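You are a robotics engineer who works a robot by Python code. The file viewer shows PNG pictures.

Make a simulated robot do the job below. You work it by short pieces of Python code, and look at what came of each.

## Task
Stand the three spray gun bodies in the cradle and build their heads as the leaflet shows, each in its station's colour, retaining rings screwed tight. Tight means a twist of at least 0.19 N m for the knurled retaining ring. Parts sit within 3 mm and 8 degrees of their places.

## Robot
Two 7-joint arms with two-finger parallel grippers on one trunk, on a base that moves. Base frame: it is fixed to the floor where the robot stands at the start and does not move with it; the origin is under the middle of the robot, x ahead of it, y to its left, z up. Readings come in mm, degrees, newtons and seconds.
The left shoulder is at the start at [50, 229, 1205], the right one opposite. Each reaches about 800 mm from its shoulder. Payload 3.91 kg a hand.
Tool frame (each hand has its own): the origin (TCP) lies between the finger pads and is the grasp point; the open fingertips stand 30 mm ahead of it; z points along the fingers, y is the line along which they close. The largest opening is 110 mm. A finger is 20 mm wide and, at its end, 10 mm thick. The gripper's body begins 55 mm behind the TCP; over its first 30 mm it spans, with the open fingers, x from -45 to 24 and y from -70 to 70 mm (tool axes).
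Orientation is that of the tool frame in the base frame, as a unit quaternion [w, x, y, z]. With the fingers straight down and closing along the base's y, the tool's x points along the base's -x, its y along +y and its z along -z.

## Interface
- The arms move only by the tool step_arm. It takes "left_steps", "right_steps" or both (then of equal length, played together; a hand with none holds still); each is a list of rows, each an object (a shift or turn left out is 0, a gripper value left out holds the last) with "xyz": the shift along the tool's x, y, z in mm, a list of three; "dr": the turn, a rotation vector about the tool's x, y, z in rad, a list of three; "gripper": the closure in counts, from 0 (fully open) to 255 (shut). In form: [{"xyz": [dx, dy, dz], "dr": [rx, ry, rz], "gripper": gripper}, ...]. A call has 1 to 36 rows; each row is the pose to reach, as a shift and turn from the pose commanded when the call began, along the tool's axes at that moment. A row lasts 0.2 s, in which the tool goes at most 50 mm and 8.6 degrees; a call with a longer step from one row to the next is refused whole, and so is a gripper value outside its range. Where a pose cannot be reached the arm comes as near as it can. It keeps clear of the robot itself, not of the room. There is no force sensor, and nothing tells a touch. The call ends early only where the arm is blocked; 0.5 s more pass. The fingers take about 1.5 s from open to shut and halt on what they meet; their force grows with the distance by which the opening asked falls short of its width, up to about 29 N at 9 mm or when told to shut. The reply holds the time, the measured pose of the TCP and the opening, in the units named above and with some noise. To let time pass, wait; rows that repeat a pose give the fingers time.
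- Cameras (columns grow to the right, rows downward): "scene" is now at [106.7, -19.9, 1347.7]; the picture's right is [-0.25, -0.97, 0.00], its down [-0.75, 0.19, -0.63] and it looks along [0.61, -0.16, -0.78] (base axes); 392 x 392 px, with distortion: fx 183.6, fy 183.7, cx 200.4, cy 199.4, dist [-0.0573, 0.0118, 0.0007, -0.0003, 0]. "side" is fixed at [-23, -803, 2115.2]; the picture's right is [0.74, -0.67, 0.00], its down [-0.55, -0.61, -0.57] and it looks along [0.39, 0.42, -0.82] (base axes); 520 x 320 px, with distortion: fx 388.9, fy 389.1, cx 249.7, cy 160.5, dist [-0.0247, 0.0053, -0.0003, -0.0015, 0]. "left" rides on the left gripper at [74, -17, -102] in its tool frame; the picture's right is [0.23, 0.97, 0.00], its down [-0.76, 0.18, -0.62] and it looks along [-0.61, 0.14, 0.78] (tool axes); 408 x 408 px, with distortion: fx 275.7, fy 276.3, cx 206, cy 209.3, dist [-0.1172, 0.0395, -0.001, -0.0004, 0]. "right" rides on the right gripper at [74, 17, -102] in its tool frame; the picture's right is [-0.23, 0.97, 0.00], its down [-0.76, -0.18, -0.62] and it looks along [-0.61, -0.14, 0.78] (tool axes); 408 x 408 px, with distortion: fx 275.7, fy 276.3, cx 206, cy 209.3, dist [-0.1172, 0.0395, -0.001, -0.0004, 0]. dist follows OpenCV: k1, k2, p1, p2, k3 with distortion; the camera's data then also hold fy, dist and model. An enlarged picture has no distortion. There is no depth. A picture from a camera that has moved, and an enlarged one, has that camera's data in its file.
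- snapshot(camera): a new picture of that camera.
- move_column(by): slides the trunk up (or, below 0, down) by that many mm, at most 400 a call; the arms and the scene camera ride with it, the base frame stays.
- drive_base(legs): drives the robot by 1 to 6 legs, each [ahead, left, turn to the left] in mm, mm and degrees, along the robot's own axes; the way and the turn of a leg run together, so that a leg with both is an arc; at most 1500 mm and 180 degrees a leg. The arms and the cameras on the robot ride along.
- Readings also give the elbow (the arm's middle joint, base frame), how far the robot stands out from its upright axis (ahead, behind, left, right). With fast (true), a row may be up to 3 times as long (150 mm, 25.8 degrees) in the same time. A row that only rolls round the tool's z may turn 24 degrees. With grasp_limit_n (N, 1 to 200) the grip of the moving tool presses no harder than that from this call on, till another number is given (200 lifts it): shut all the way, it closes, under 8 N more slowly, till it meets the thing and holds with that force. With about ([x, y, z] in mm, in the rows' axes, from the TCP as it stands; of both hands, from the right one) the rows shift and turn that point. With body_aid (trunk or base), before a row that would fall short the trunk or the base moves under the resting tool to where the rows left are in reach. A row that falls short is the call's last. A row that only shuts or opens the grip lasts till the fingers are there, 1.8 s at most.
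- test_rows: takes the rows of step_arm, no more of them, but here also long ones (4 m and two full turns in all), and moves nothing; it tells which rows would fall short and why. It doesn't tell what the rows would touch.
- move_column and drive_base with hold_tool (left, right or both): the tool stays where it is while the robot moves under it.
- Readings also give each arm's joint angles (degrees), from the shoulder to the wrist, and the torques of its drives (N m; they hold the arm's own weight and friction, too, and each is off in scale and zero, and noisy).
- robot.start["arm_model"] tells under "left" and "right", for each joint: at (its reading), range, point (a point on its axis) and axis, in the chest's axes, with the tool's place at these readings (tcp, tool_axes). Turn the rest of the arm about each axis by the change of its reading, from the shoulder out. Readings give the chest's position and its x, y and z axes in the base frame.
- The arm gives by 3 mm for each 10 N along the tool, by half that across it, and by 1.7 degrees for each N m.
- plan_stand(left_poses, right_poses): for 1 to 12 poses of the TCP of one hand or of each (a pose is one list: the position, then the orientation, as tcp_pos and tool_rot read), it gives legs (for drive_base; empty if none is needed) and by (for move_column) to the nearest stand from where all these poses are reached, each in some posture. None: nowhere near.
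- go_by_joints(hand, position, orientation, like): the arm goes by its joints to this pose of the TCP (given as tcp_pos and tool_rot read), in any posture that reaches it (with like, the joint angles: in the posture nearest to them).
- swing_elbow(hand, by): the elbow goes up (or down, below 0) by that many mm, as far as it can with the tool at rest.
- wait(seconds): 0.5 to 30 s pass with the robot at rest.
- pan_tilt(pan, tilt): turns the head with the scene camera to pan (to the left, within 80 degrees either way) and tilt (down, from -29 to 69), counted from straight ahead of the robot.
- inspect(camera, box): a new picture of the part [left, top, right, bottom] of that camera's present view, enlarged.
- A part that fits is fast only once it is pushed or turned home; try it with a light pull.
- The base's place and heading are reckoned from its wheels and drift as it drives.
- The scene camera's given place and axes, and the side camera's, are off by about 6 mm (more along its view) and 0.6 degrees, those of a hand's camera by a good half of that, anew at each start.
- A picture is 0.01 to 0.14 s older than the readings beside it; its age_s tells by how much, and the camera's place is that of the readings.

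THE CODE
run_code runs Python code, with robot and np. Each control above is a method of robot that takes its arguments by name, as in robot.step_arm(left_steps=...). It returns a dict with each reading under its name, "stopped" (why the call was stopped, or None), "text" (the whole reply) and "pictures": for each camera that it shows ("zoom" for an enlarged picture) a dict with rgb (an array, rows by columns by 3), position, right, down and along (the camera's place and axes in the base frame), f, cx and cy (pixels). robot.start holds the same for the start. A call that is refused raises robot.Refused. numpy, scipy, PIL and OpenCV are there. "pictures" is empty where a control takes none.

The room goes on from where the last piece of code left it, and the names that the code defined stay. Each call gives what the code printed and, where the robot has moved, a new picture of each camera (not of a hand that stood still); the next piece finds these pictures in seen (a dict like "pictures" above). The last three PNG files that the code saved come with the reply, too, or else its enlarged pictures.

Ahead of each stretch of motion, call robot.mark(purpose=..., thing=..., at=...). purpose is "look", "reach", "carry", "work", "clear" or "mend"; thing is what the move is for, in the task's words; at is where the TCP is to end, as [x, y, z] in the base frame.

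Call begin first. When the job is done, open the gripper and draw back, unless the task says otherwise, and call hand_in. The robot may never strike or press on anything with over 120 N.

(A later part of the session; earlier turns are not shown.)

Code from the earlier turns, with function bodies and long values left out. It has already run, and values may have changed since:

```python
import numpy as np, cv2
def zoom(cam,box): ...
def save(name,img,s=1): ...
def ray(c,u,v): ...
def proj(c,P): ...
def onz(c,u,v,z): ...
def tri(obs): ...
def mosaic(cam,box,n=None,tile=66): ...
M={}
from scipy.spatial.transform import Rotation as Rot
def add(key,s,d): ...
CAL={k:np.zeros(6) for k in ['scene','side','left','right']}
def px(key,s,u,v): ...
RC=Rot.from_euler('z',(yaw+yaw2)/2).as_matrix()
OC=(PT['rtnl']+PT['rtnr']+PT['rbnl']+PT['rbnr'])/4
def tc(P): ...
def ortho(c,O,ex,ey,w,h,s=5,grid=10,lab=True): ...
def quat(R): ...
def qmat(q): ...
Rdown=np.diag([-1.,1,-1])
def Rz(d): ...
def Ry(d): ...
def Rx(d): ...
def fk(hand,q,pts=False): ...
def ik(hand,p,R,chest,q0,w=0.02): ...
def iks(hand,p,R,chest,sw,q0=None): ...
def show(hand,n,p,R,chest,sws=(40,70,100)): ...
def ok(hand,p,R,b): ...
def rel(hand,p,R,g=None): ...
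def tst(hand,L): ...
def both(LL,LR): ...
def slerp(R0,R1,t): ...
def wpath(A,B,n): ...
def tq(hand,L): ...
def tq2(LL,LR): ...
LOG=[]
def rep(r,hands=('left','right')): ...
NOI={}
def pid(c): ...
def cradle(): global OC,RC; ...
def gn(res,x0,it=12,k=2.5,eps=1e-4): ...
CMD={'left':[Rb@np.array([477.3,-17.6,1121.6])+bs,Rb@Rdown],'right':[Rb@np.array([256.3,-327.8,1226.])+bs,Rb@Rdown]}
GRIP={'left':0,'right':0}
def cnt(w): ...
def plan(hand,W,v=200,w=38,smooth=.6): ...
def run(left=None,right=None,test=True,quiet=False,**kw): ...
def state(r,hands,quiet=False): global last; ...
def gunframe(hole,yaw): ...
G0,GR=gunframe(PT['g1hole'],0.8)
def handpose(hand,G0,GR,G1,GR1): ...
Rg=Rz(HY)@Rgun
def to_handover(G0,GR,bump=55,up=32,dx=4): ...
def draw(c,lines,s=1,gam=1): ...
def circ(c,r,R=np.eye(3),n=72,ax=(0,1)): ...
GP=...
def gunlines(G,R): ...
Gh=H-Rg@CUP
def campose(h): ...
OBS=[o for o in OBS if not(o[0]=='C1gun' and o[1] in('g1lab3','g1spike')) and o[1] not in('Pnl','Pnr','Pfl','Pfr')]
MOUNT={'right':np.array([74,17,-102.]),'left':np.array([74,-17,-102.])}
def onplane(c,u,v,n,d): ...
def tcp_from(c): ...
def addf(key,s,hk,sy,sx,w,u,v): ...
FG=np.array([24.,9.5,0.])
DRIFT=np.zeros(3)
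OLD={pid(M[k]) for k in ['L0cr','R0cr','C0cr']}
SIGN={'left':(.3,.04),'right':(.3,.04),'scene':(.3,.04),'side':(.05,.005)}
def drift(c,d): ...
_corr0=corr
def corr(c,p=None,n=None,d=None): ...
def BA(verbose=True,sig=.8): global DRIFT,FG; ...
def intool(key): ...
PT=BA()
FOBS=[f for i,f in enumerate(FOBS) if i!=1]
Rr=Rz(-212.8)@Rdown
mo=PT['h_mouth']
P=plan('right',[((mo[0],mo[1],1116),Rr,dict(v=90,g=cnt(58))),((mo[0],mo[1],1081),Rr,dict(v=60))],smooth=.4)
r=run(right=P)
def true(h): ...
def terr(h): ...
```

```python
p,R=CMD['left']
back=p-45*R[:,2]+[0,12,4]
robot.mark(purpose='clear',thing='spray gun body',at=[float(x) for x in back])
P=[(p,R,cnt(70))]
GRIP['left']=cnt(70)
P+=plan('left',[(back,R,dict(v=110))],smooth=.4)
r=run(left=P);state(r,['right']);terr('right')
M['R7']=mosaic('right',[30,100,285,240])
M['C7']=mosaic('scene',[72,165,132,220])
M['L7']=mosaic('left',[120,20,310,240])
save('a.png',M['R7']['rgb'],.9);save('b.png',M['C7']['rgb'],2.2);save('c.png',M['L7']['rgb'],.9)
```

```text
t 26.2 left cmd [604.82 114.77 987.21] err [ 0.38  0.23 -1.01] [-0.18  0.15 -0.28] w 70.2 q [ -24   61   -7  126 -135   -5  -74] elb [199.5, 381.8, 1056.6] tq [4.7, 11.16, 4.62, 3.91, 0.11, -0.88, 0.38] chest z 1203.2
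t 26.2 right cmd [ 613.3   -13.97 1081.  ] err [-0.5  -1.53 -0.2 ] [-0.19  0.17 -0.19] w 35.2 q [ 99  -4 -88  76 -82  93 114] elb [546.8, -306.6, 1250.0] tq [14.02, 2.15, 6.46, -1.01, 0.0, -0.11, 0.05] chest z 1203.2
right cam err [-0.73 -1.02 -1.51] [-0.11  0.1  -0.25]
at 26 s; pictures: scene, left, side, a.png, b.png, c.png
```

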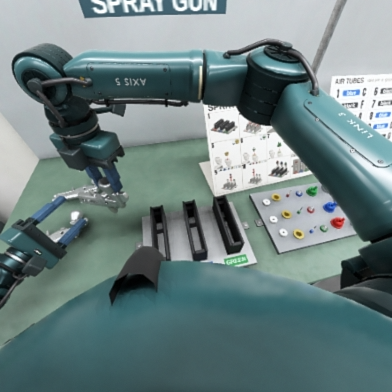

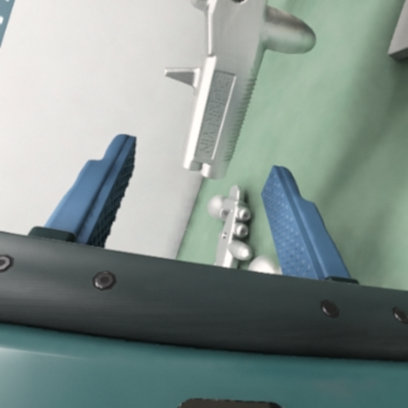

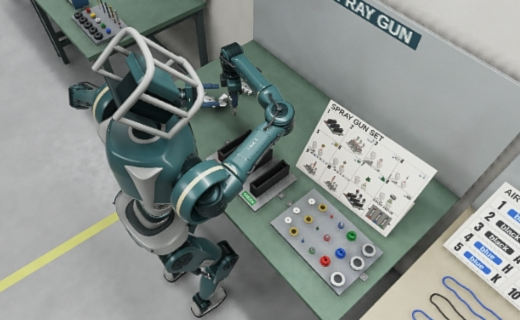

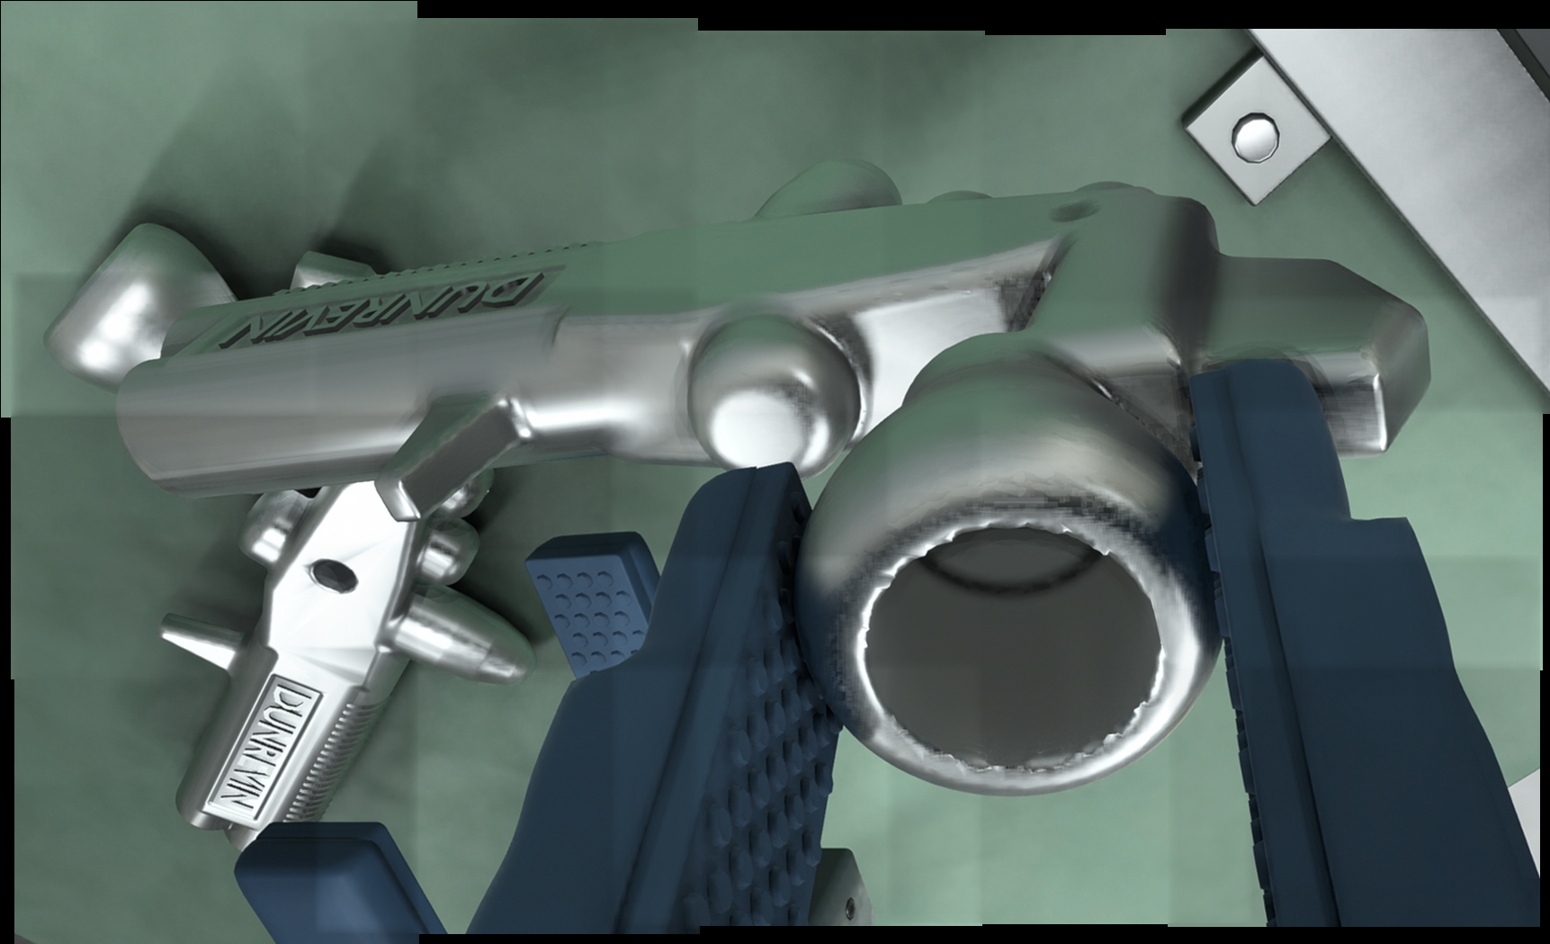

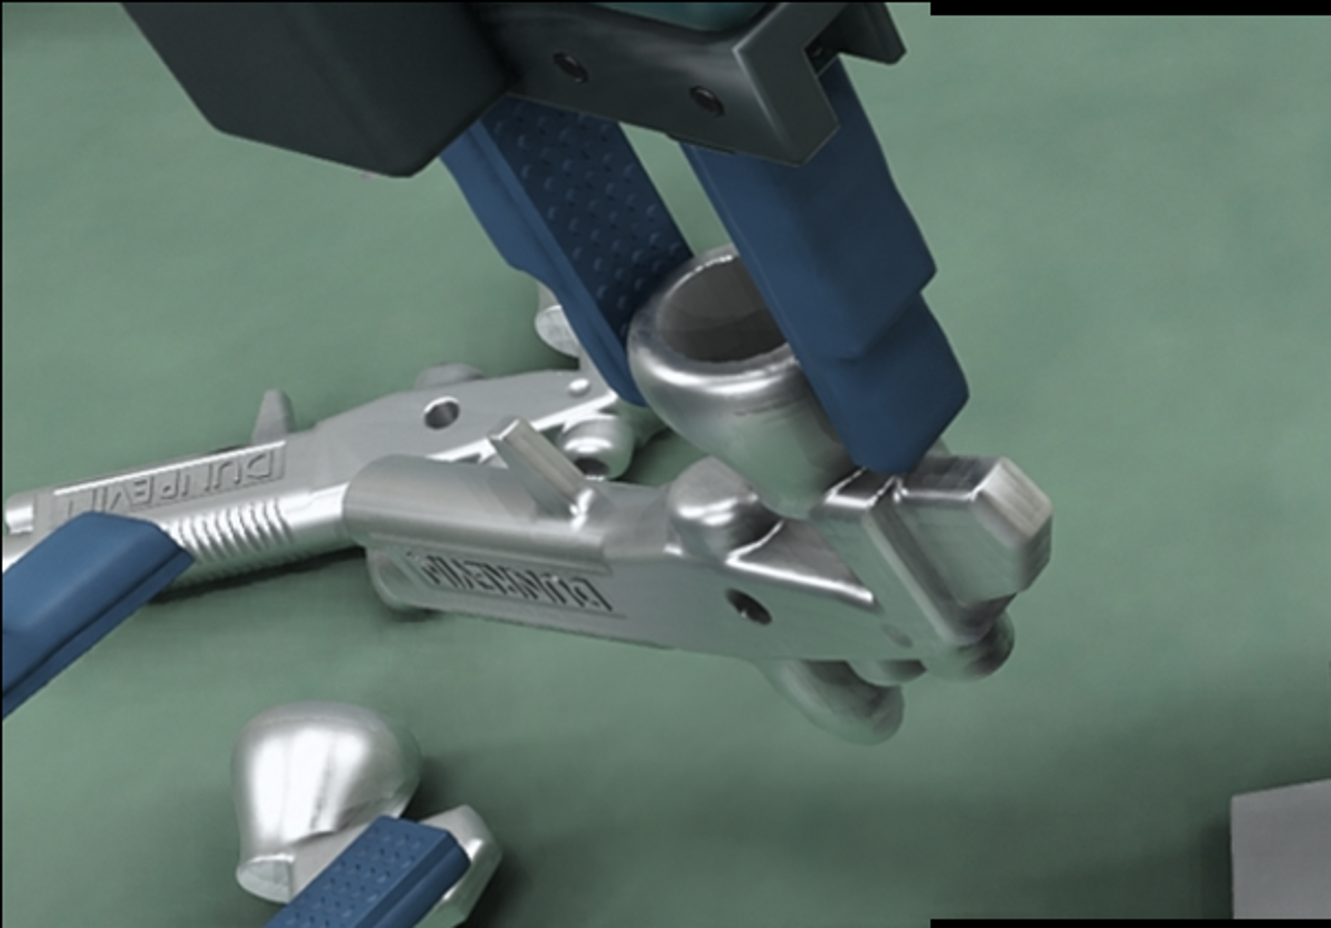

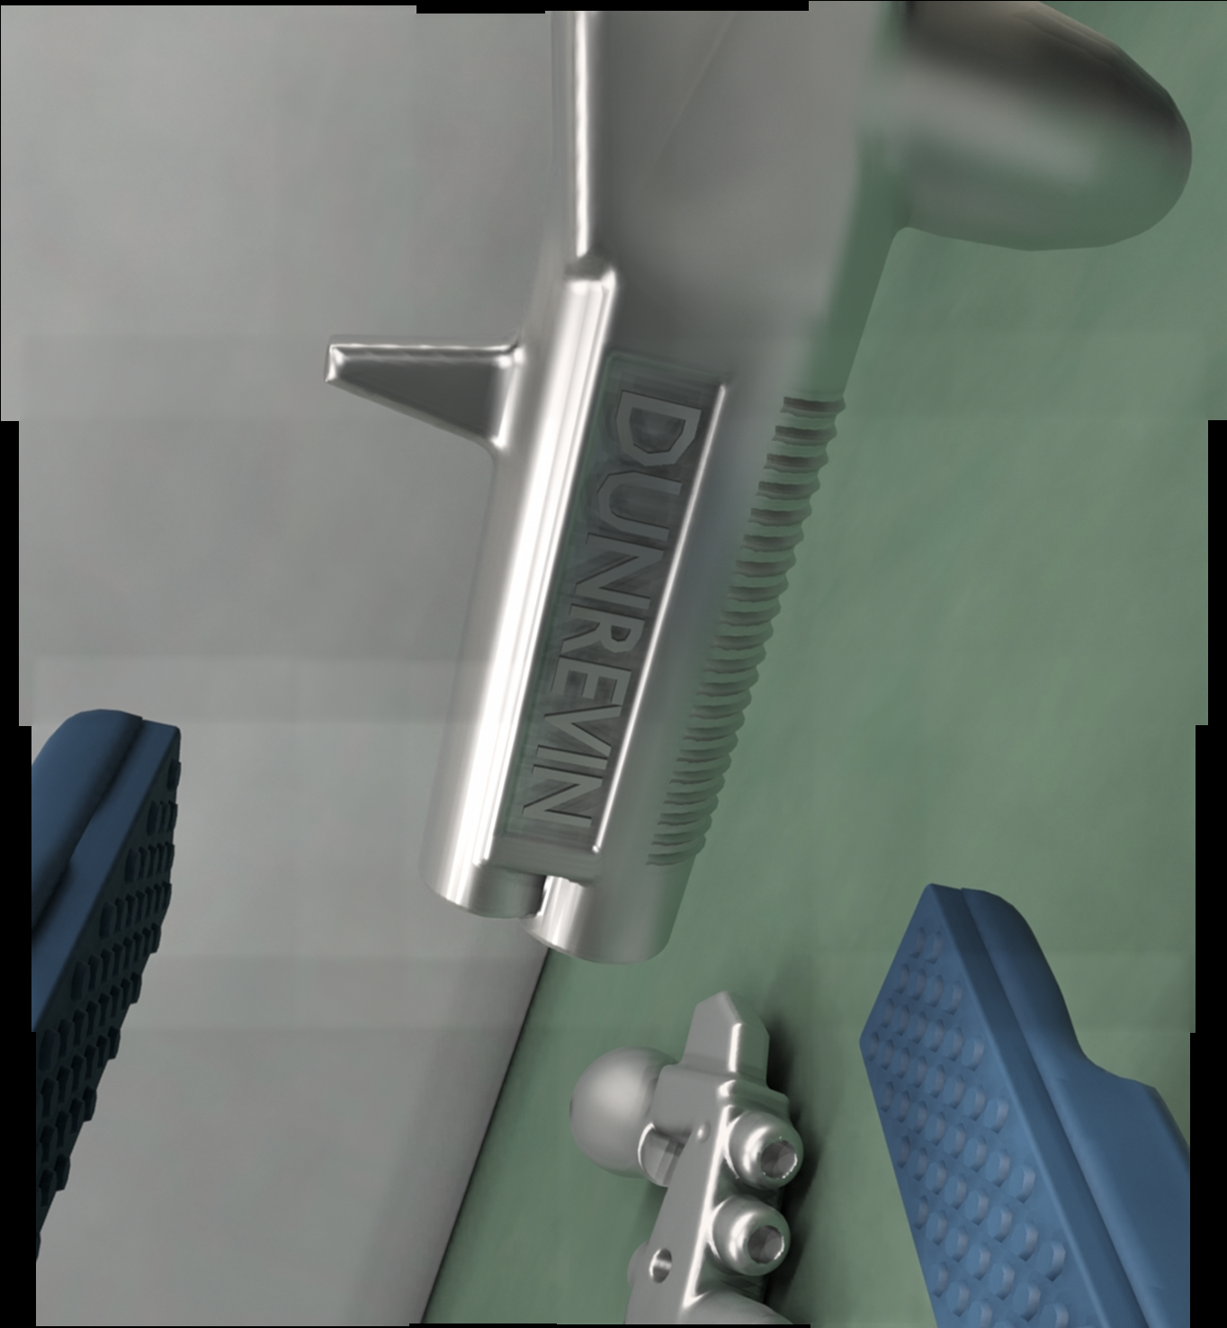

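```python
def o_(key,s,n,u,v): return (key,n,(u+.5)/s-.5,(v+.5)/s-.5)
GO={'lying':[(k,n[2:],u,v) for k,n,u,v in OBS if n[:2]=='g1']+[o_('L2gun',1,'horn',1028,862),o_('L0gun',1.3,'horn',921,170)],
 'left':[(k,n[2:],u,v) for k,n,u,v in OBS if n in('h_mouth','h_spike')]+[o_('R5',1.1,'dimple2',1068,194),o_('C5',1.8,'hole',738,990),o_('C5',1.8,'dimple',859,1014),o_('C4ho',2.5,'hole',844,686),o_('C4ho',2.5,'dimple',1012,718)],
 'right':[o_('R7',.9,'mouth',1011,646),o_('R7',.9,'spike',396,499),o_('R7',.9,'dimple2',1075,210),o_('C7',2.2,'spike',507,428),o_('C7',2.2,'hole',748,606),o_('C7',2.2,'dimple',899,636),o_('L7',.9,'spike',328,362),o_('L7',.9,'lab1',727,381),o_('L7',.9,'lab4',610,352),o_('L7',.9,'lab2',598,850),o_('L7',.9,'lab3',502,835)]}
GP['mouth']=[25,77,0]
def fitmodel():
    names=['hole','dimple','spike','horn','lab1','lab2','lab3','lab4','mouth']
    init={'lying':(G0,GR),'left':(Gh,Rg),'right':(Gh,Rg)}
    CC={o[0]:corr(M[o[0]]) for s in GO for o in GO[s]}
    def unpack(x):
        P=dict(zip(names,x[18:].reshape(-1,3)));P['dimple2']=P['dimple']*[1,1,-1]
        return P,{s:(init[s][0]+x[6*i:6*i+3],Rot.from_rotvec(np.radians(x[6*i+3:6*i+6])).as_matrix()@init[s][1]) for i,s in enumerate(init)}
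    def res(x):
        P,T=unpack(x);r=[]
        for s in GO:
            for k,n,u,v in GO[s]:
                Q=T[s][0]+T[s][1]@P[n];c=CC[k];mm=np.linalg.norm(Q-c['position'])/c['f']
                r+=list((proj(c,Q)[0]-[u,v])*mm/np.hypot(.35,mm))
        r+=[P['hole'][0]*10,P['hole'][1]*10,P['spike'][2]*5,P['horn'][2]*1,P['mouth'][2]*10]
        r+=[(P[a][2]-P['lab1'][2])*4 for a in('lab2','lab3','lab4')]+[(P['dimple'][2]-P['hole'][2])*2]
        d=P['lab1']+P['lab4']-P['lab2']-P['lab3'];r.append((np.degrees(np.arctan2(d[1],d[0]))-12.5)*10)
        return np.array(r)
    x,r,_=gn(res,np.r_[np.zeros(18),np.ravel([GP[n] for n in names])])
    print('rms',np.sqrt(np.mean(r**2)));return unpack(x)
GM,GT=fitmodel()
for n in GM: print(n,GM[n])
for s in GT: print(s,GT[s][0],'\n',np.round(GT[s][1],3).tolist())
pr,Rr_=tcp_from(M['R7'])
Gt=Rr_.T@(GT['right'][0]-pr);Rt=Rr_.T@GT['right'][1];print('in tool',Gt,np.round(Rt,3).tolist(),'mouth',Gt+Rt@GM['mouth'])
# profile of the body, drawn on its middle plane
ims=[ortho(corr(M[k]),GT['lying'][0],GT['lying'][1][:,0],GT['lying'][1][:,1],(-120,80),(-65,90),5) for k in ['L2gun','L0gun']]
save('a.png',np.vstack(ims))
```

```text
rms 0.8397733300024373
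hole [-0.   -0.    9.91]
dimple [34.05  5.91 10.25]
spike [-52.07  18.92   0.02]
horn [  0.86 -53.26   1.22]
lab1 [-34.36 -18.17  11.  ]
lab2 [-87.88 -30.09  11.05]
lab3 [-91.28 -17.95  11.05]
lab4 [-37.35  -6.06  10.97]
mouth [25.71 74.86  0.01]
dimple2 [ 34.05   5.91 -10.25]
lying [455.02 145.91 868.23] 
 [[-0.202, 0.974, -0.1], [-0.979, -0.201, 0.014], [-0.007, 0.101, 0.995]]
left [ 626.33    7.84 1002.23] 
 [[-0.548, 0.013, -0.837], [-0.837, -0.004, 0.548], [0.004, 1.0, 0.013]]
right [ 625.48    7.57 1000.08] 
 [[-0.539, 0.005, -0.842], [-0.842, -0.0, 0.539], [0.002, 1.0, 0.004]]
in tool [ -1.44 -26.15  79.34] [[0.008, 0.004, -1.0], [1.0, 0.0, 0.008], [0.0, -1.0, -0.004]] mouth [-0.96 -0.41  4.49]
at 26 s; pictures: a.png
```

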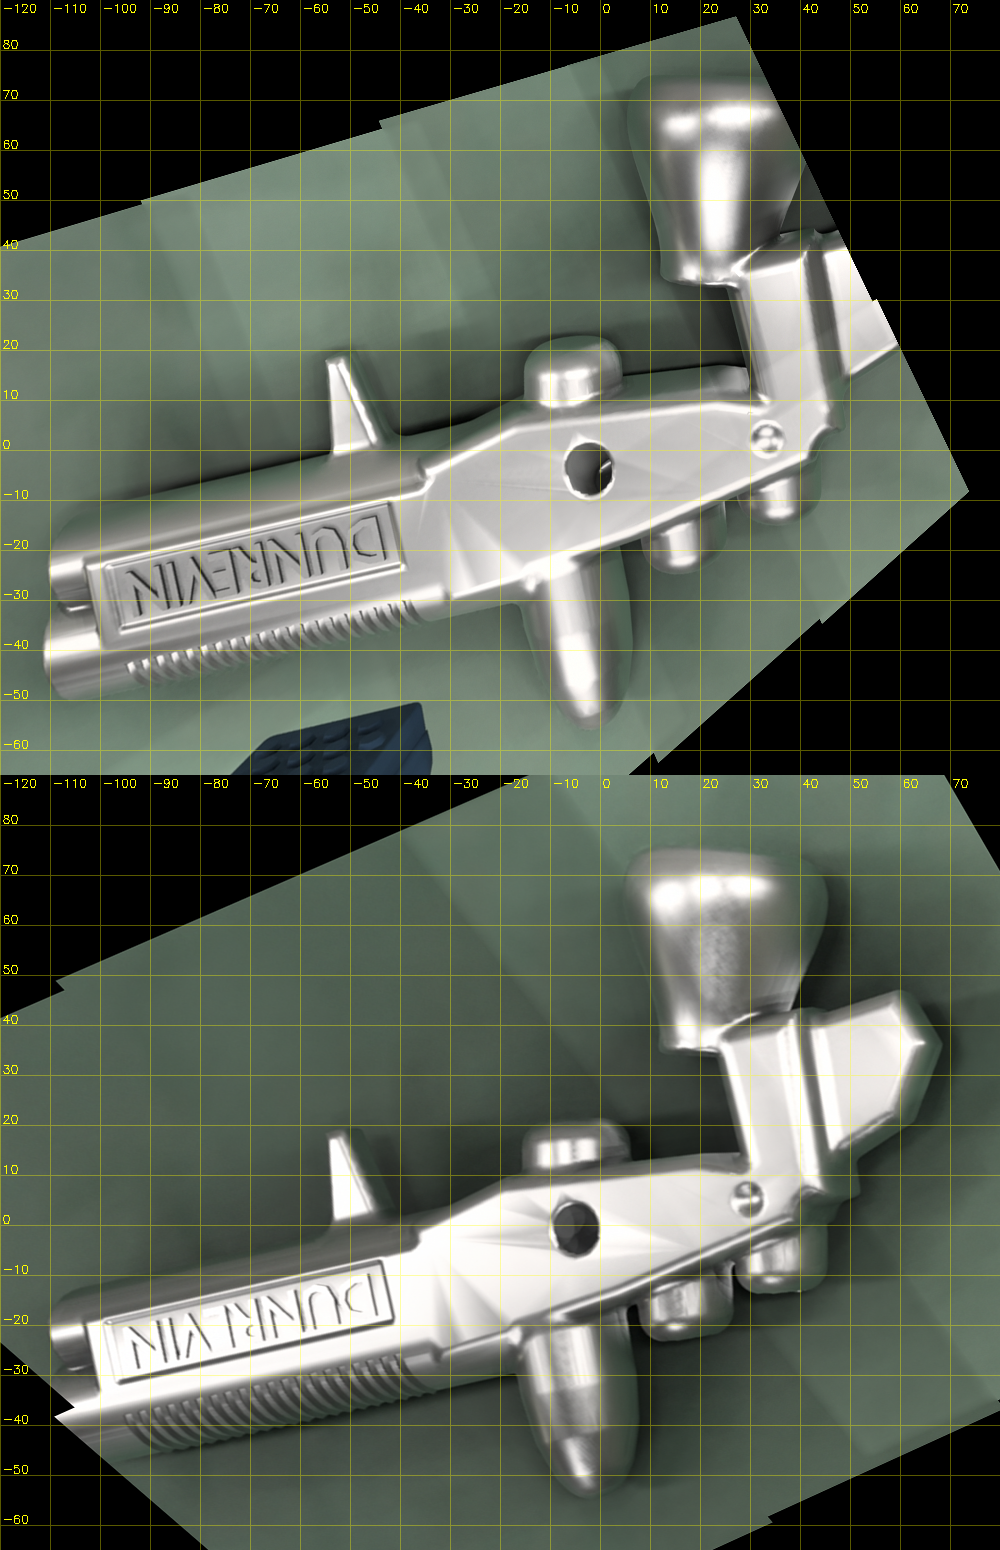

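```python
def slot(c):
    pts=[PT[c+'t'+e+s] for e in 'nf' for s in 'lr'];m=np.mean(pts,0);m[2]=OC[2];return m
print([tc(slot(c)) for c in 'rbg'],tc(PT['i_fwR']),tc(PT['i_nwR']),tc(PT['i_nwL']))
RS=np.stack([RC[:,0],[0,0,1],-RC[:,1]],1)
HOLE_A=30.2   # cross hole ahead of the slot's middle
def seat(c,dz=0): return slot(c)+RC[:,0]*HOLE_A+[0,0,57+dz]
def tool_for(G,R,Gt,Rt):
    Rtool=R@Rt.T;return G-Rtool@Gt,Rtool
tgt=tool_for(seat('g',76),RS,Gt,Rt);print(tgt)
gcloud=np.array([[a,v,0] for a,v in [(-104,-16),(-104,-45),(-80,-8),(-80,-40),(-53,19),(-50,-35),(0,-52),(0,20),(25,70),(66,36),(44,-10),(-25,-25)]],float)
hcloud=np.array([[x,y,z] for x in(-10,10) for y in(-45,45) for z in(25,0,-30)]+[[x,y,z] for x in(-45,-10,24) for y in(-70,-35,0,35,70) for z in(-55,-85)]+[[74+x,y,-102+z] for x in(-20,20) for y in(-35,35) for z in(-20,20)],float)
def clearance(PLs,PRs):
    n=max(len(PLs),len(PRs));o=[]
    for i in range(n):
        pl,Rl,_=PLs[min(i,len(PLs)-1)];pr,Rr,_=PRs[min(i,len(PRs)-1)]
        A=pl+hcloud@Rl.T;Bq=np.vstack([pr+(Gt+gcloud@Rt.T)@Rr.T,pr+hcloud@Rr.T])
        o.append((int(np.linalg.norm(A[:,None]-Bq[None],axis=2).min()),int(A[:,2].min())))
    print(o)
RL2=Rz(96.8)@Rdown
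view2=(np.array([650,205,975.]),RL2)
def carry_right(tgt):
    p,R=CMD['right']
    return plan('right',[(p+(tgt[0]-p)*.22,slerp(R,tgt[1],.08),dict(v=140)),(tgt[0],tgt[1],dict(v=140))],w=40)
PR=carry_right(tgt)
A=tuple(CMD['left'])
PLs=plan('left',[(p+[0,0,25*np.sin(np.pi*(i+1)/6)],R) for i,(p,R) in enumerate(wpath(A,view2,6))],w=34)
print(len(PR),len(PLs));clearance(PLs,PR)
```

```text
[array([81.9,  0. ,  0. ]), array([ 81.84, -94.89,   0.  ]), array([  81.72, -189.84,    0.  ])] [156.31 -11.31  56.81] [  7.38 -11.14  57.56] [ 7.3  11.25 56.77]
(array([ 603.73, -285.66, 1079.22]), array([[ 0.05,  1.  ,  0.  ],
       [ 1.  , -0.05,  0.  ],
       [ 0.  ,  0.  , -1.  ]]))
19 17
[(55, 913), (56, 915), (54, 918), (62, 923), (80, 926), (104, 923), (101, 921), (112, 920), (134, 920), (163, 920), (196, 922), (226, 925), (240, 930), (249, 937), (262, 944), (279, 948), (295, 950), (305, 950), (308, 950)]
at 26 s; pictures: none, as the robot has not moved
```

```python
HOLE_A=30.0
tgt=tool_for(seat('g',70),RS,Gt,Rt);PR=carry_right(tgt)
robot.mark(purpose='carry',thing='spray gun body',at=[float(x) for x in tool_for(seat('g',0),RS,Gt,Rt)[0]])
r=run(left=PLs,right=PR);terr('right');terr('left')
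```

```text
t 30.8 left cmd [650. 205. 975.] err [-0.9  1.1 -0.3] [-0.16 -0.01 -0.07] w 70.2 q [  48   54  -40  101 -111  106  -49] elb [398.4, 351.7, 1084.8] tq [13.73, 8.08, 5.17, 2.38, 0.09, -0.03, 0.32] chest z 1204.5
t 30.8 right cmd [ 603.53 -285.65 1073.22] err [0.57 1.25 0.78] [ 0.09 -0.3  -0.11] w 35.2 q [ 94  45 -84 113 -84  97 -19] elb [474.2, -554.3, 1218.2] tq [12.44, 0.34, 6.53, -0.62, 0.23, 0.07, 0.08] chest z 1204.5
right cam err [-1.32  0.08 -0.16] [ 0.16 -0.13 -0.22]
left cam err [-1.41 -0.73  0.49] [-0.22 -0.08  0.01]
at 31 s; pictures: scene, right, left, side
```

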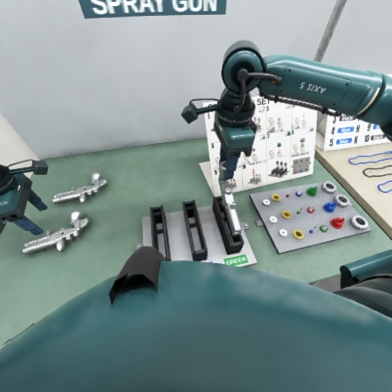

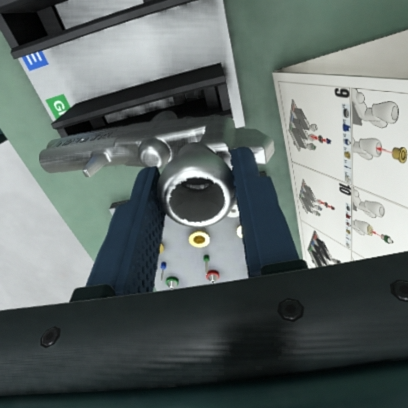

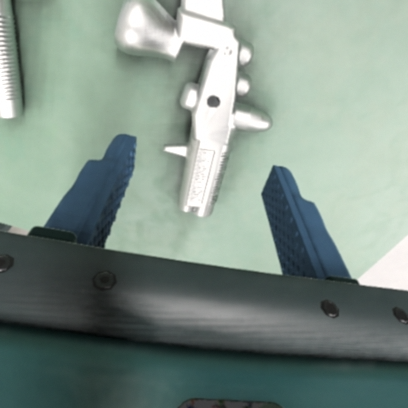

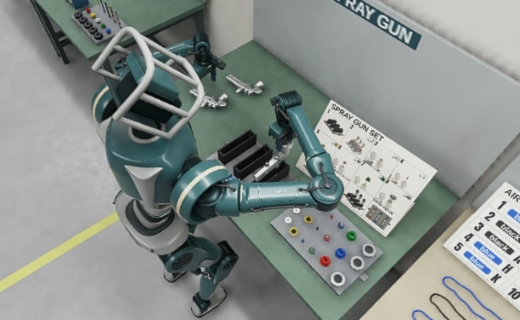

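```python
M['R8']=mosaic('right',[15,30,285,240])
M['C8']=mosaic('scene',[205,170,260,268])
M['S8']=mosaic('side',[240,130,305,195])
def slotlines(c,z=61.3):
    m=slot(c);L=[]
    for hw,hl,zz in [(18.7,81.9,z),(11.2,74.5,57.)]:
        L.append([m+RC@np.array([sa*hl,sb*hw,zz]) for sa,sb in [(-1,-1),(-1,1),(1,1),(1,-1),(-1,-1)]])
    return L
def gl(G,R): return [[G+R@p] for p in GM.values()]+[circ(G+R@GM['mouth'],12.2,R,ax=(0,2))]
pr,Rq=tcp_from(M['R8']);Gw,Rw=pr+Rq@Gt,Rq@Rt
print(tc(Gw)-tc(seat('g')),np.degrees(Rot.from_matrix(Rw@RS.T).as_rotvec()))
L=slotlines('g')+gl(Gw,Rw)
save('a.png',draw(corr(M['R8']),L,.9,.7));save('b.png',draw(corr(M['C8']),L,2,.7));save('c.png',draw(corr(M['S8']),L,2.2,.7))
```

```text
[-1.16  0.37 69.78] [ 0.16 -0.13 -0.22]
at 31 s; pictures: a.png, b.png, c.png
```

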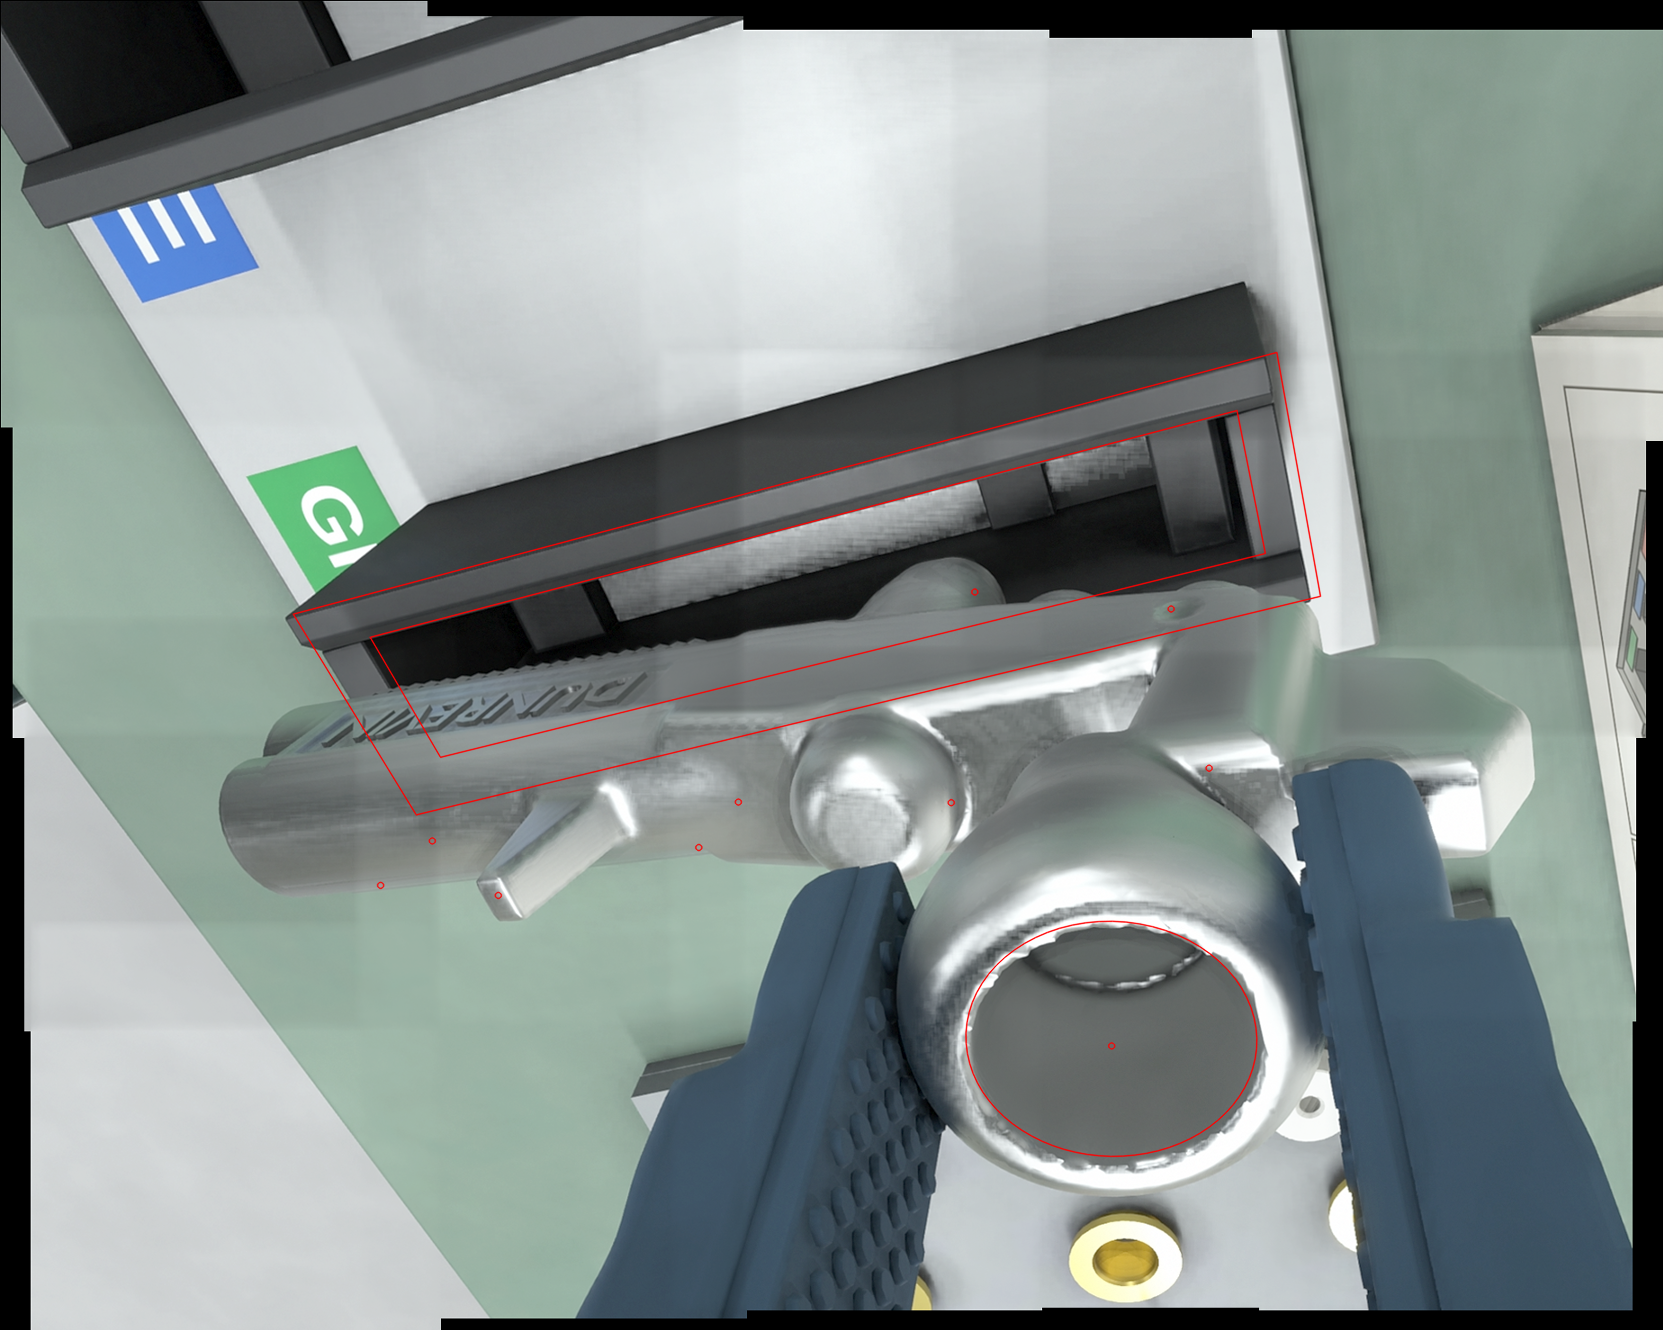

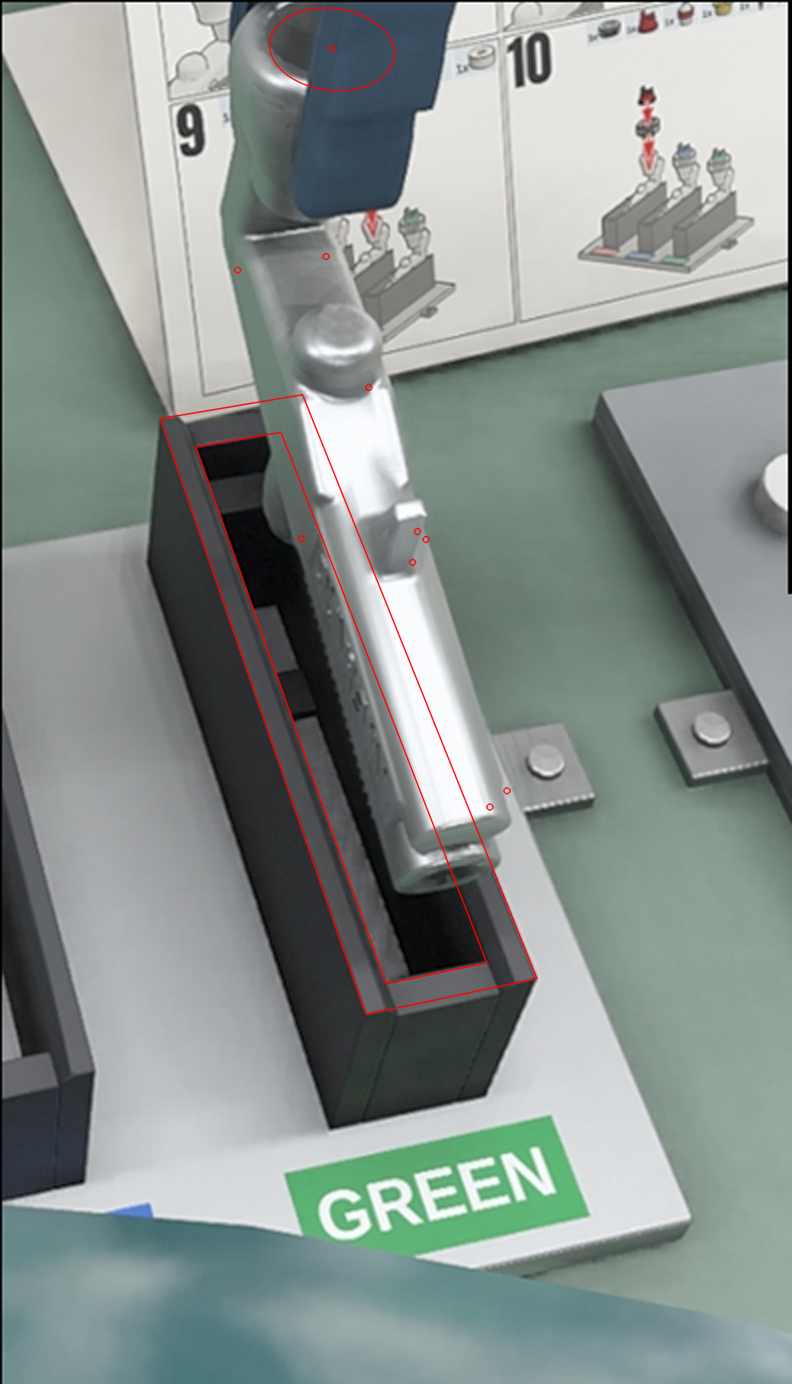

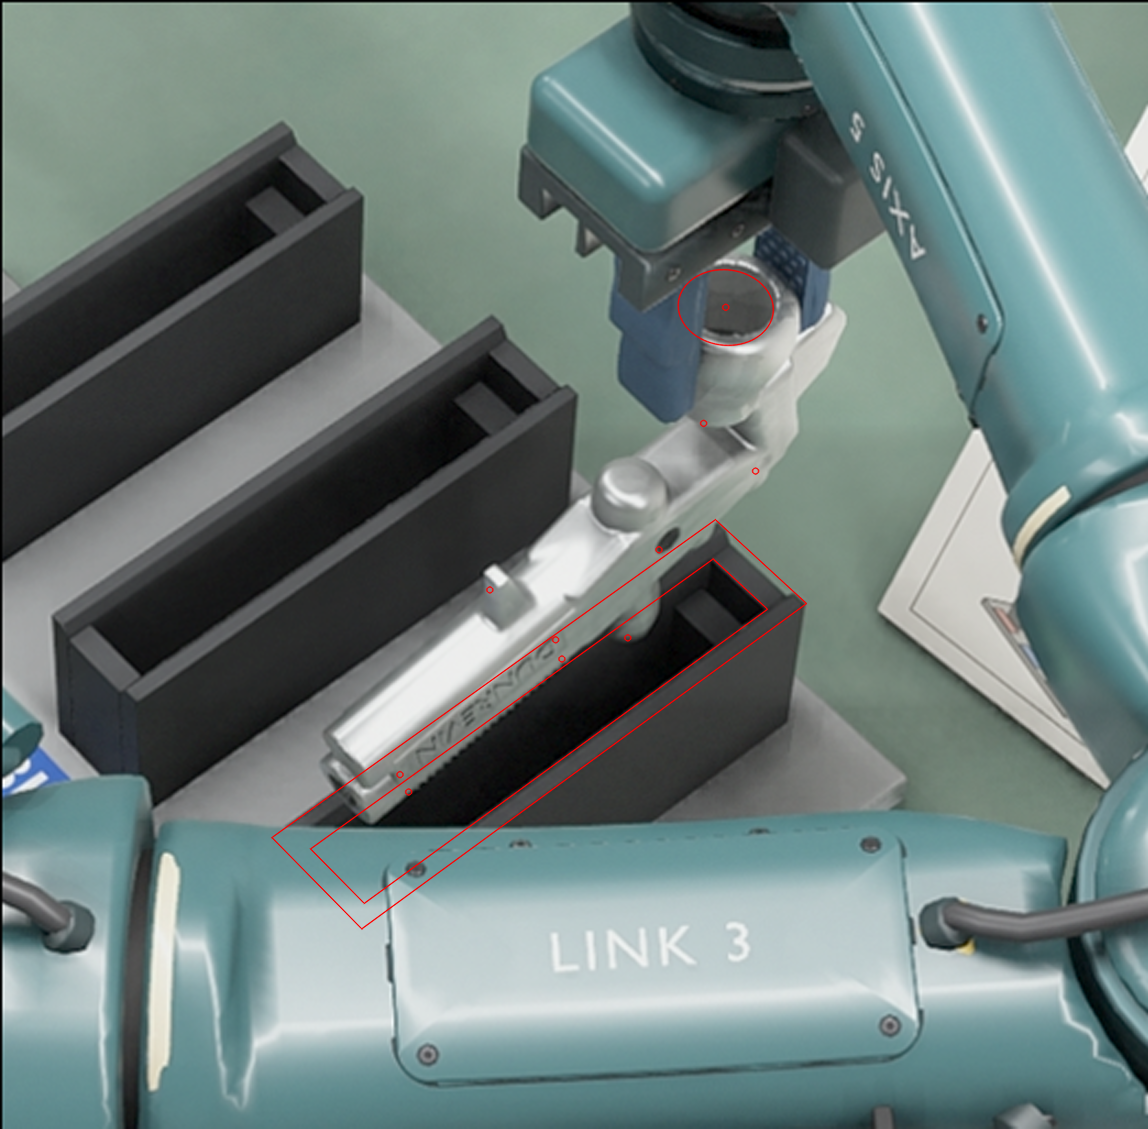

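```python
add('R8',.9,dict(gtfl=(1267,356),gtnl=(286,618),gtfr=(1309,601),gbnl=(430,505),Gfl=(357,446),Gnl=(247,476),Bfr=(259,267),Bnr=(142,302),btnr=(47,228),gbfl=(1246,282),seal3=(1309,1104),brass3=(1126,1262),k_spike=(501,898)))
add('C8',2,dict(k_spike=(410,509),gtnl=(366,1014),gtnr=(537,978),gtfl=(160,419),gbnl=(331,1128),gbnr=(487,1095),Gfl=(285,1173),Gfr=(551,1116),Gnr=(589,1216),scr=(546,760),sct=(711,728),gbfl=(148,562)))
add('S8',2.2,dict(k_spike=(495,573),gtfr=(805,603),gtfl=(716,521),btfr=(577,393),btfl=(493,316),rtfr=(363,195),rtfl=(283,121),btnl=(53,617),btnr=(139,701)))
add('R7',.9,dict(scl=(1255,138),j_spike=(396,499),g2hole=(333,575)));add('C7',2.2,dict(j_spike=(507,428),g3hole=(442,413),g3dimple=(579,386)));add('L7',.9,dict(j_spike=(328,362),g3hole=(661,1265),g3dimple=(702,1133)))
SIGN={'left':(.8,.1),'right':(.8,.1),'scene':(.5,.06),'side':(.05,.005)}
PT=BA();cradle()
for a,k in (('j_spike','R7'),('k_spike','R8')):
    p,R=tcp_from(M[k]);print(a,PT[a],R.T@(PT[a]-p))
print(Gt+Rt@GM['spike'])
```

```text
{'scene': array([-0.49, -0.46, -4.96, -0.26,  0.32, -0.22]), 'side': array([-2.88,  0.43,  1.33, -0.12,  0.09, -0.01]), 'left': array([ 1.09,  0.72,  3.1 , -0.05,  0.06,  0.39]), 'right': array([ 3.64, -3.04,  7.7 ,  0.19,  0.27,  0.12])} rms 10.645541703034628 fingers [27.61  9.43  0.97] drift [ 1.31 -1.52 -0.07] 
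sd right [0.22 0.57 0.72 0.06 0.07 0.06] sd tip 0.9206797572298898
finger px [-1.06 -1.5   0.39  0.21  1.03 -0.05 -0.84  0.75 -0.06 -0.2   0.8   5.13 -1.3  -0.51  1.56 -2.97  1.   -0.85  0.54 -1.04]
left [ 403.2  -35.9 1223.9] [ 0.73 -0.75  0.33  0.02  0.14 -0.03]
left [ 483.4  116.3 1026.9] [ 0.23 -0.81 -0.06  0.05 -0.02  0.03]
left [ 498.3   90.8 1066.5] [-0.23  0.71 -0.17 -0.03 -0.07  0.03]
left [ 594.6 -154.6 1223.3] [-0.38 -0.57  0.62  0.   -0.03  0.03]
right [ 181.2 -310.8 1327.7] [-0.5   1.13 -0.09 -0.04 -0.07  0.01]
right [ 372.9 -430.6 1328.3] [-0.03 -0.23 -0.13 -0.07 -0.05 -0.01]
right [ 622.6 -213.2 1175.6] [ 0.9   0.05 -0.04  0.09  0.08 -0.04]
right [ 660.3  -87.6 1251.9] [-0.35  0.43  0.27  0.02  0.06  0.13]
right [ 665.5  -69.4 1181.5] [ 0.33  0.11 -0.38 -0.04 -0.01 -0.01]
scene [ 106.7  -19.9 1347.7] [ 0.11 -0.25 -0.09  0.02  0.04  0.03]
scene [ 298.6 -139.3 1347.7] [-0.1   0.1   0.17 -0.01  0.01  0.  ]
scene [ 298.9 -139.5 1347.7] [-0.12 -0.02 -0.14 -0.   -0.    0.01]
scene [ 298.9 -139.3 1346.6] [-0.17 -0.06 -0.1  -0.   -0.   -0.  ]
scene [ 298.9 -139.3 1347.2] [ 0.04  0.08  0.12  0.   -0.01 -0.01]
scene [ 299.  -139.3 1346.6] [ 0.24  0.15  0.02 -0.02 -0.03 -0.03]
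side [ -23.  -803.  2115.2] [-0.01  0.    0.   -0.   -0.   -0.  ]
side [ -23.  -802.9 2115.2] [ 0.01 -0.   -0.    0.    0.    0.  ]
  off C0tr brass3 [6.49 0.37]
  off C0tr brass2 [ 3.26 -2.45]
  off C0tr brass1 [ 2.92 -2.13]
  off S0tr brass3 [-8.92  1.15]
  off S0tr brass2 [-2.9  -1.49]
  off S0tr brass1 [-1.67 -2.05]
  off R0tr brass1 [-0.83  4.85]
  off R0tr brass2 [-0.75  5.58]
  off R0tr brass3 [-3.18 -0.27]
  off R1tr brass3 [ -0.83 -10.15]
  off R8 seal3 [-0.35  3.04]
  off R8 brass3 [257.57 -29.19]
[-2.17 -2.26] [472.67 -91.55 864.25]
j_spike [ 653.35   49.67 1019.19] [ -1.05 -76.6   60.1 ]
k_spike [ 527.43 -282.2  1012.93] [ -0.78 -74.99  59.94]
[ -1.8  -78.21  60.4 ]
at 31 s; pictures: none, as the robot has not moved
```

```python
OBS=[(k,'brass2' if (k,n)==('R8','brass3') else n,u,v) for k,n,u,v in OBS]
PT=BA();cradle()
for a,k in (('j_spike','R7'),('k_spike','R8')):
    p,R=tcp_from(M[k]);print(a,PT[a],R.T@(PT[a]-p))
for k in ['R7','R8']: print(k,tcp_from(M[k])[0])
print(LOG[-1]['right_tcp_pos'])
```

```text
{'scene': array([-0.28, -0.36, -4.82, -0.25,  0.29, -0.2 ]), 'side': array([-2.44, -0.09,  0.03, -0.14,  0.08, -0.02]), 'left': array([ 1.12,  0.69,  3.12, -0.05,  0.04,  0.4 ]), 'right': array([ 3.63, -3.18,  7.72,  0.15,  0.27,  0.14])} rms 0.5752799847036063 fingers [27.67  9.42  0.98] drift [ 1.31 -1.79 -0.05] 
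sd right [0.21 0.57 0.72 0.06 0.07 0.06] sd tip 0.9202607109278771
finger px [-1.01 -1.78  0.44  0.5   1.18  0.07 -0.9   0.84 -0.07 -0.19  0.81  5.   -1.36 -0.59  1.57 -3.08  0.96 -0.78  0.49 -0.97]
left [ 403.2  -35.9 1223.9] [ 0.82 -0.71  0.32  0.03  0.15 -0.02]
left [ 483.4  116.3 1026.9] [ 0.24 -0.77  0.01  0.05 -0.03  0.03]
left [ 498.3   90.8 1066.5] [-0.18  0.77 -0.26 -0.03 -0.07  0.03]
left [ 594.6 -154.6 1223.3] [-0.36 -0.57  0.66 -0.   -0.02  0.02]
right [ 181.2 -310.8 1327.7] [-0.51  0.9   0.04 -0.01 -0.06  0.  ]
right [ 372.9 -430.6 1328.3] [-0.21 -0.13 -0.15 -0.05 -0.01 -0.06]
right [ 622.6 -213.2 1175.6] [ 0.76 -0.12 -0.02  0.    0.02  0.07]
right [ 660.3  -87.6 1251.9] [-0.31  0.52  0.23  0.05  0.06  0.09]
right [ 665.5  -69.4 1181.5] [ 0.3   0.1  -0.48 -0.03 -0.01 -0.02]
scene [ 106.7  -19.9 1347.7] [ 0.16 -0.27 -0.06  0.02  0.03  0.04]
scene [ 298.6 -139.3 1347.7] [-0.07  0.08  0.09 -0.    0.01 -0.01]
scene [ 298.9 -139.5 1347.7] [-0.12  0.01 -0.02  0.    0.01  0.01]
scene [ 298.9 -139.3 1346.6] [-0.17 -0.07 -0.1  -0.01 -0.   -0.  ]
scene [ 298.9 -139.3 1347.2] [ 0.01  0.09  0.09 -0.   -0.02 -0.02]
scene [ 299.  -139.3 1346.6] [ 0.2   0.16 -0.02 -0.02 -0.03 -0.03]
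side [ -23.  -803.  2115.2] [-0.01 -0.   -0.    0.   -0.   -0.  ]
side [ -23.  -802.9 2115.2] [ 0.01  0.    0.   -0.    0.    0.  ]
[-2.2  -2.25] [472.67 -91.53 864.17]
j_spike [ 653.45   49.67 1019.16] [ -0.97 -76.65  60.14]
k_spike [ 527.25 -282.05 1012.96] [ -0.63 -75.18  59.91]
R7 [ 612.56  -14.99 1079.49]
R8 [ 602.2  -285.57 1073.06]
[604.1, -284.4, 1074.0]
at 31 s; pictures: none, as the robot has not moved
```

```python
def tcp_true(key):
    """hand pose from its camera as fitted against the room"""
    c=corr(M[key] if isinstance(key,str) else key);t=intool(key)
    Rc=np.stack([c['right'],c['down'],c['along']],1);Rm=np.stack([t['right'],t['down'],t['along']],1)
    R=Rc@Rm.T;return c['position']-R@t['position'],R
GO['slot']=[o_('R8',.9,'mouth',1114,1046),o_('R8',.9,'spike',501,898),o_('R8',.9,'dimple2',1179,610),o_('C8',2,'spike',410,509),o_('S8',2.2,'spike',495,573),o_('S8',2.2,'hole',668,540)]
def fitmodel():
    names=['hole','dimple','spike','horn','lab1','lab2','lab3','lab4','mouth']
    init={'lying':(G0,GR),'left':(Gh,Rg),'right':(Gh,Rg)}
    CC={o[0]:corr(M[o[0]]) for s in GO for o in GO[s]}
    p7,R7=tcp_true('R7');p8,R8=tcp_true('R8')
    def unpack(x):
        P=dict(zip(names,x[18:].reshape(-1,3)));P['dimple2']=P['dimple']*[1,1,-1]
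        T={s:(init[s][0]+x[6*i:6*i+3],Rot.from_rotvec(np.radians(x[6*i+3:6*i+6])).as_matrix()@init[s][1]) for i,s in enumerate(init)}
        T['tool']=(R7.T@(T['right'][0]-p7),R7.T@T['right'][1]);T['slot']=(p8+R8@T['tool'][0],R8@T['tool'][1])
        return P,T
    def res(x):
        P,T=unpack(x);r=[]
        for s in GO:
            for k,n,u,v in GO[s]:
                Q=T[s][0]+T[s][1]@P[n];c=CC[k];mm=np.linalg.norm(Q-c['position'])/c['f']
                r+=list((proj(c,Q)[0]-[u,v])*mm/np.hypot(.35,mm))
        r+=[P['hole'][0]*10,P['hole'][1]*10,P['spike'][2]*5,P['horn'][2]*1,P['mouth'][2]*10]
        r+=[(P[a][2]-P['lab1'][2])*4 for a in('lab2','lab3','lab4')]+[(P['dimple'][2]-P['hole'][2])*2]
        d=P['lab1']+P['lab4']-P['lab2']-P['lab3'];r.append((np.degrees(np.arctan2(d[1],d[0]))-12.5)*10)
        return np.array(r)
    x,r,_=gn(res,np.r_[np.zeros(18),np.ravel([GP[n] for n in names])])
    print('rms',np.sqrt(np.mean(r**2)),np.round(r,1));return unpack(x)
GM,GT=fitmodel()
for n in GM: print(n,GM[n])
RS=np.stack([RC[:,0],[0,0,1],-RC[:,1]],1)
Gt,Rt=GT['tool'];Gw,Rw=GT['slot']
print('in tool',Gt,np.round(Rt,3).tolist(),'mouth',Gt+Rt@GM['mouth'])
print('off seat',tc(Gw)-tc(seat('g')),np.degrees(Rot.from_matrix(Rw@RS.T).as_rotvec()),'true tcp',tcp_true('R8')[0],CMD['right'][0])
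L=slotlines('g')+gl(Gw,Rw)
# the body's outline drawn on its middle plane, with the slot's inner ends
im=ortho(corr(M['S8']),Gw,Rw[:,0],Rw[:,1],(-130,80),(-90,90),5)
save('a.png',im);save('b.png',draw(corr(M['C8']),L,2,.7))
```

```text
rms 0.5257083155481157 [ 0.4  0.9 -0.2  0.3  0.1 -0.5  0.6  0.4 -0.4 -0.1 -0.   1.2 -0.7 -0.4  0.2 -0.9  0.1 -0.6 -0.1 -0.7 -0.2  0.4 -0.2  0.7  0.2  0.2 -0.1 -0.  -0.   0.1 -0.7
 -0.4  0.2  0.3  0.7 -0.4  0.2 -0.1 -0.4 -0.9  0.1 -0.2 -0.8 -0.   0.2 -0.   0.6 -0.6 -0.6  0.3 -0.4 -0.6 -0.4  0.5  0.8 -0.6  0.4 -0.1 -0.9 -0.4 -0.   0.
 -0.9 -0.5  0.3  0.2  0.6  0.3 -0.2  0.1  0.4  0.2 -0.2 -0.1  0.5  0.3 -0.1  0.4  0.1 -0.1  0.4 -0.2  0.5  0.1 -0.1 -0.1  1.2  0.4 -0.1 -0.1  0.3 -0.4 -0.6
 -0.8 -0.8  0.4  0.7 -0.6 -1.   0.2  0.  -0.1 -0.5  0.1 -0.   0.1  0.6  2.2 -0.   1.9 -0.2  0.5 -0.   0.  -0.   1.   0.1 -0.2  0.1  0.1  0.6  0. ]
hole [-0.   0.  10.6]
dimple [33.68  5.83 10.89]
spike [-52.12  18.94  -0.  ]
horn [  0.91 -53.12   1.03]
lab1 [-34.69 -18.22  10.24]
lab2 [-87.76 -30.1   10.19]
lab3 [-91.16 -17.88  10.27]
lab4 [-37.68  -6.14  10.27]
mouth [24.78 74.16  0.01]
dimple2 [ 33.68   5.83 -10.89]
in tool [ -1.45 -24.71  79.73] [[-0.001, 0.02, -1.0], [1.0, 0.002, -0.001], [0.002, -1.0, -0.02]] mouth [0.   0.21 5.64]
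off seat [ 1.58  0.42 71.99] [-0.76 -0.06 -0.72] true tcp [ 603.01 -285.68 1072.99] [ 603.53 -285.65 1073.22]
at 31 s; pictures: a.png, b.png
```

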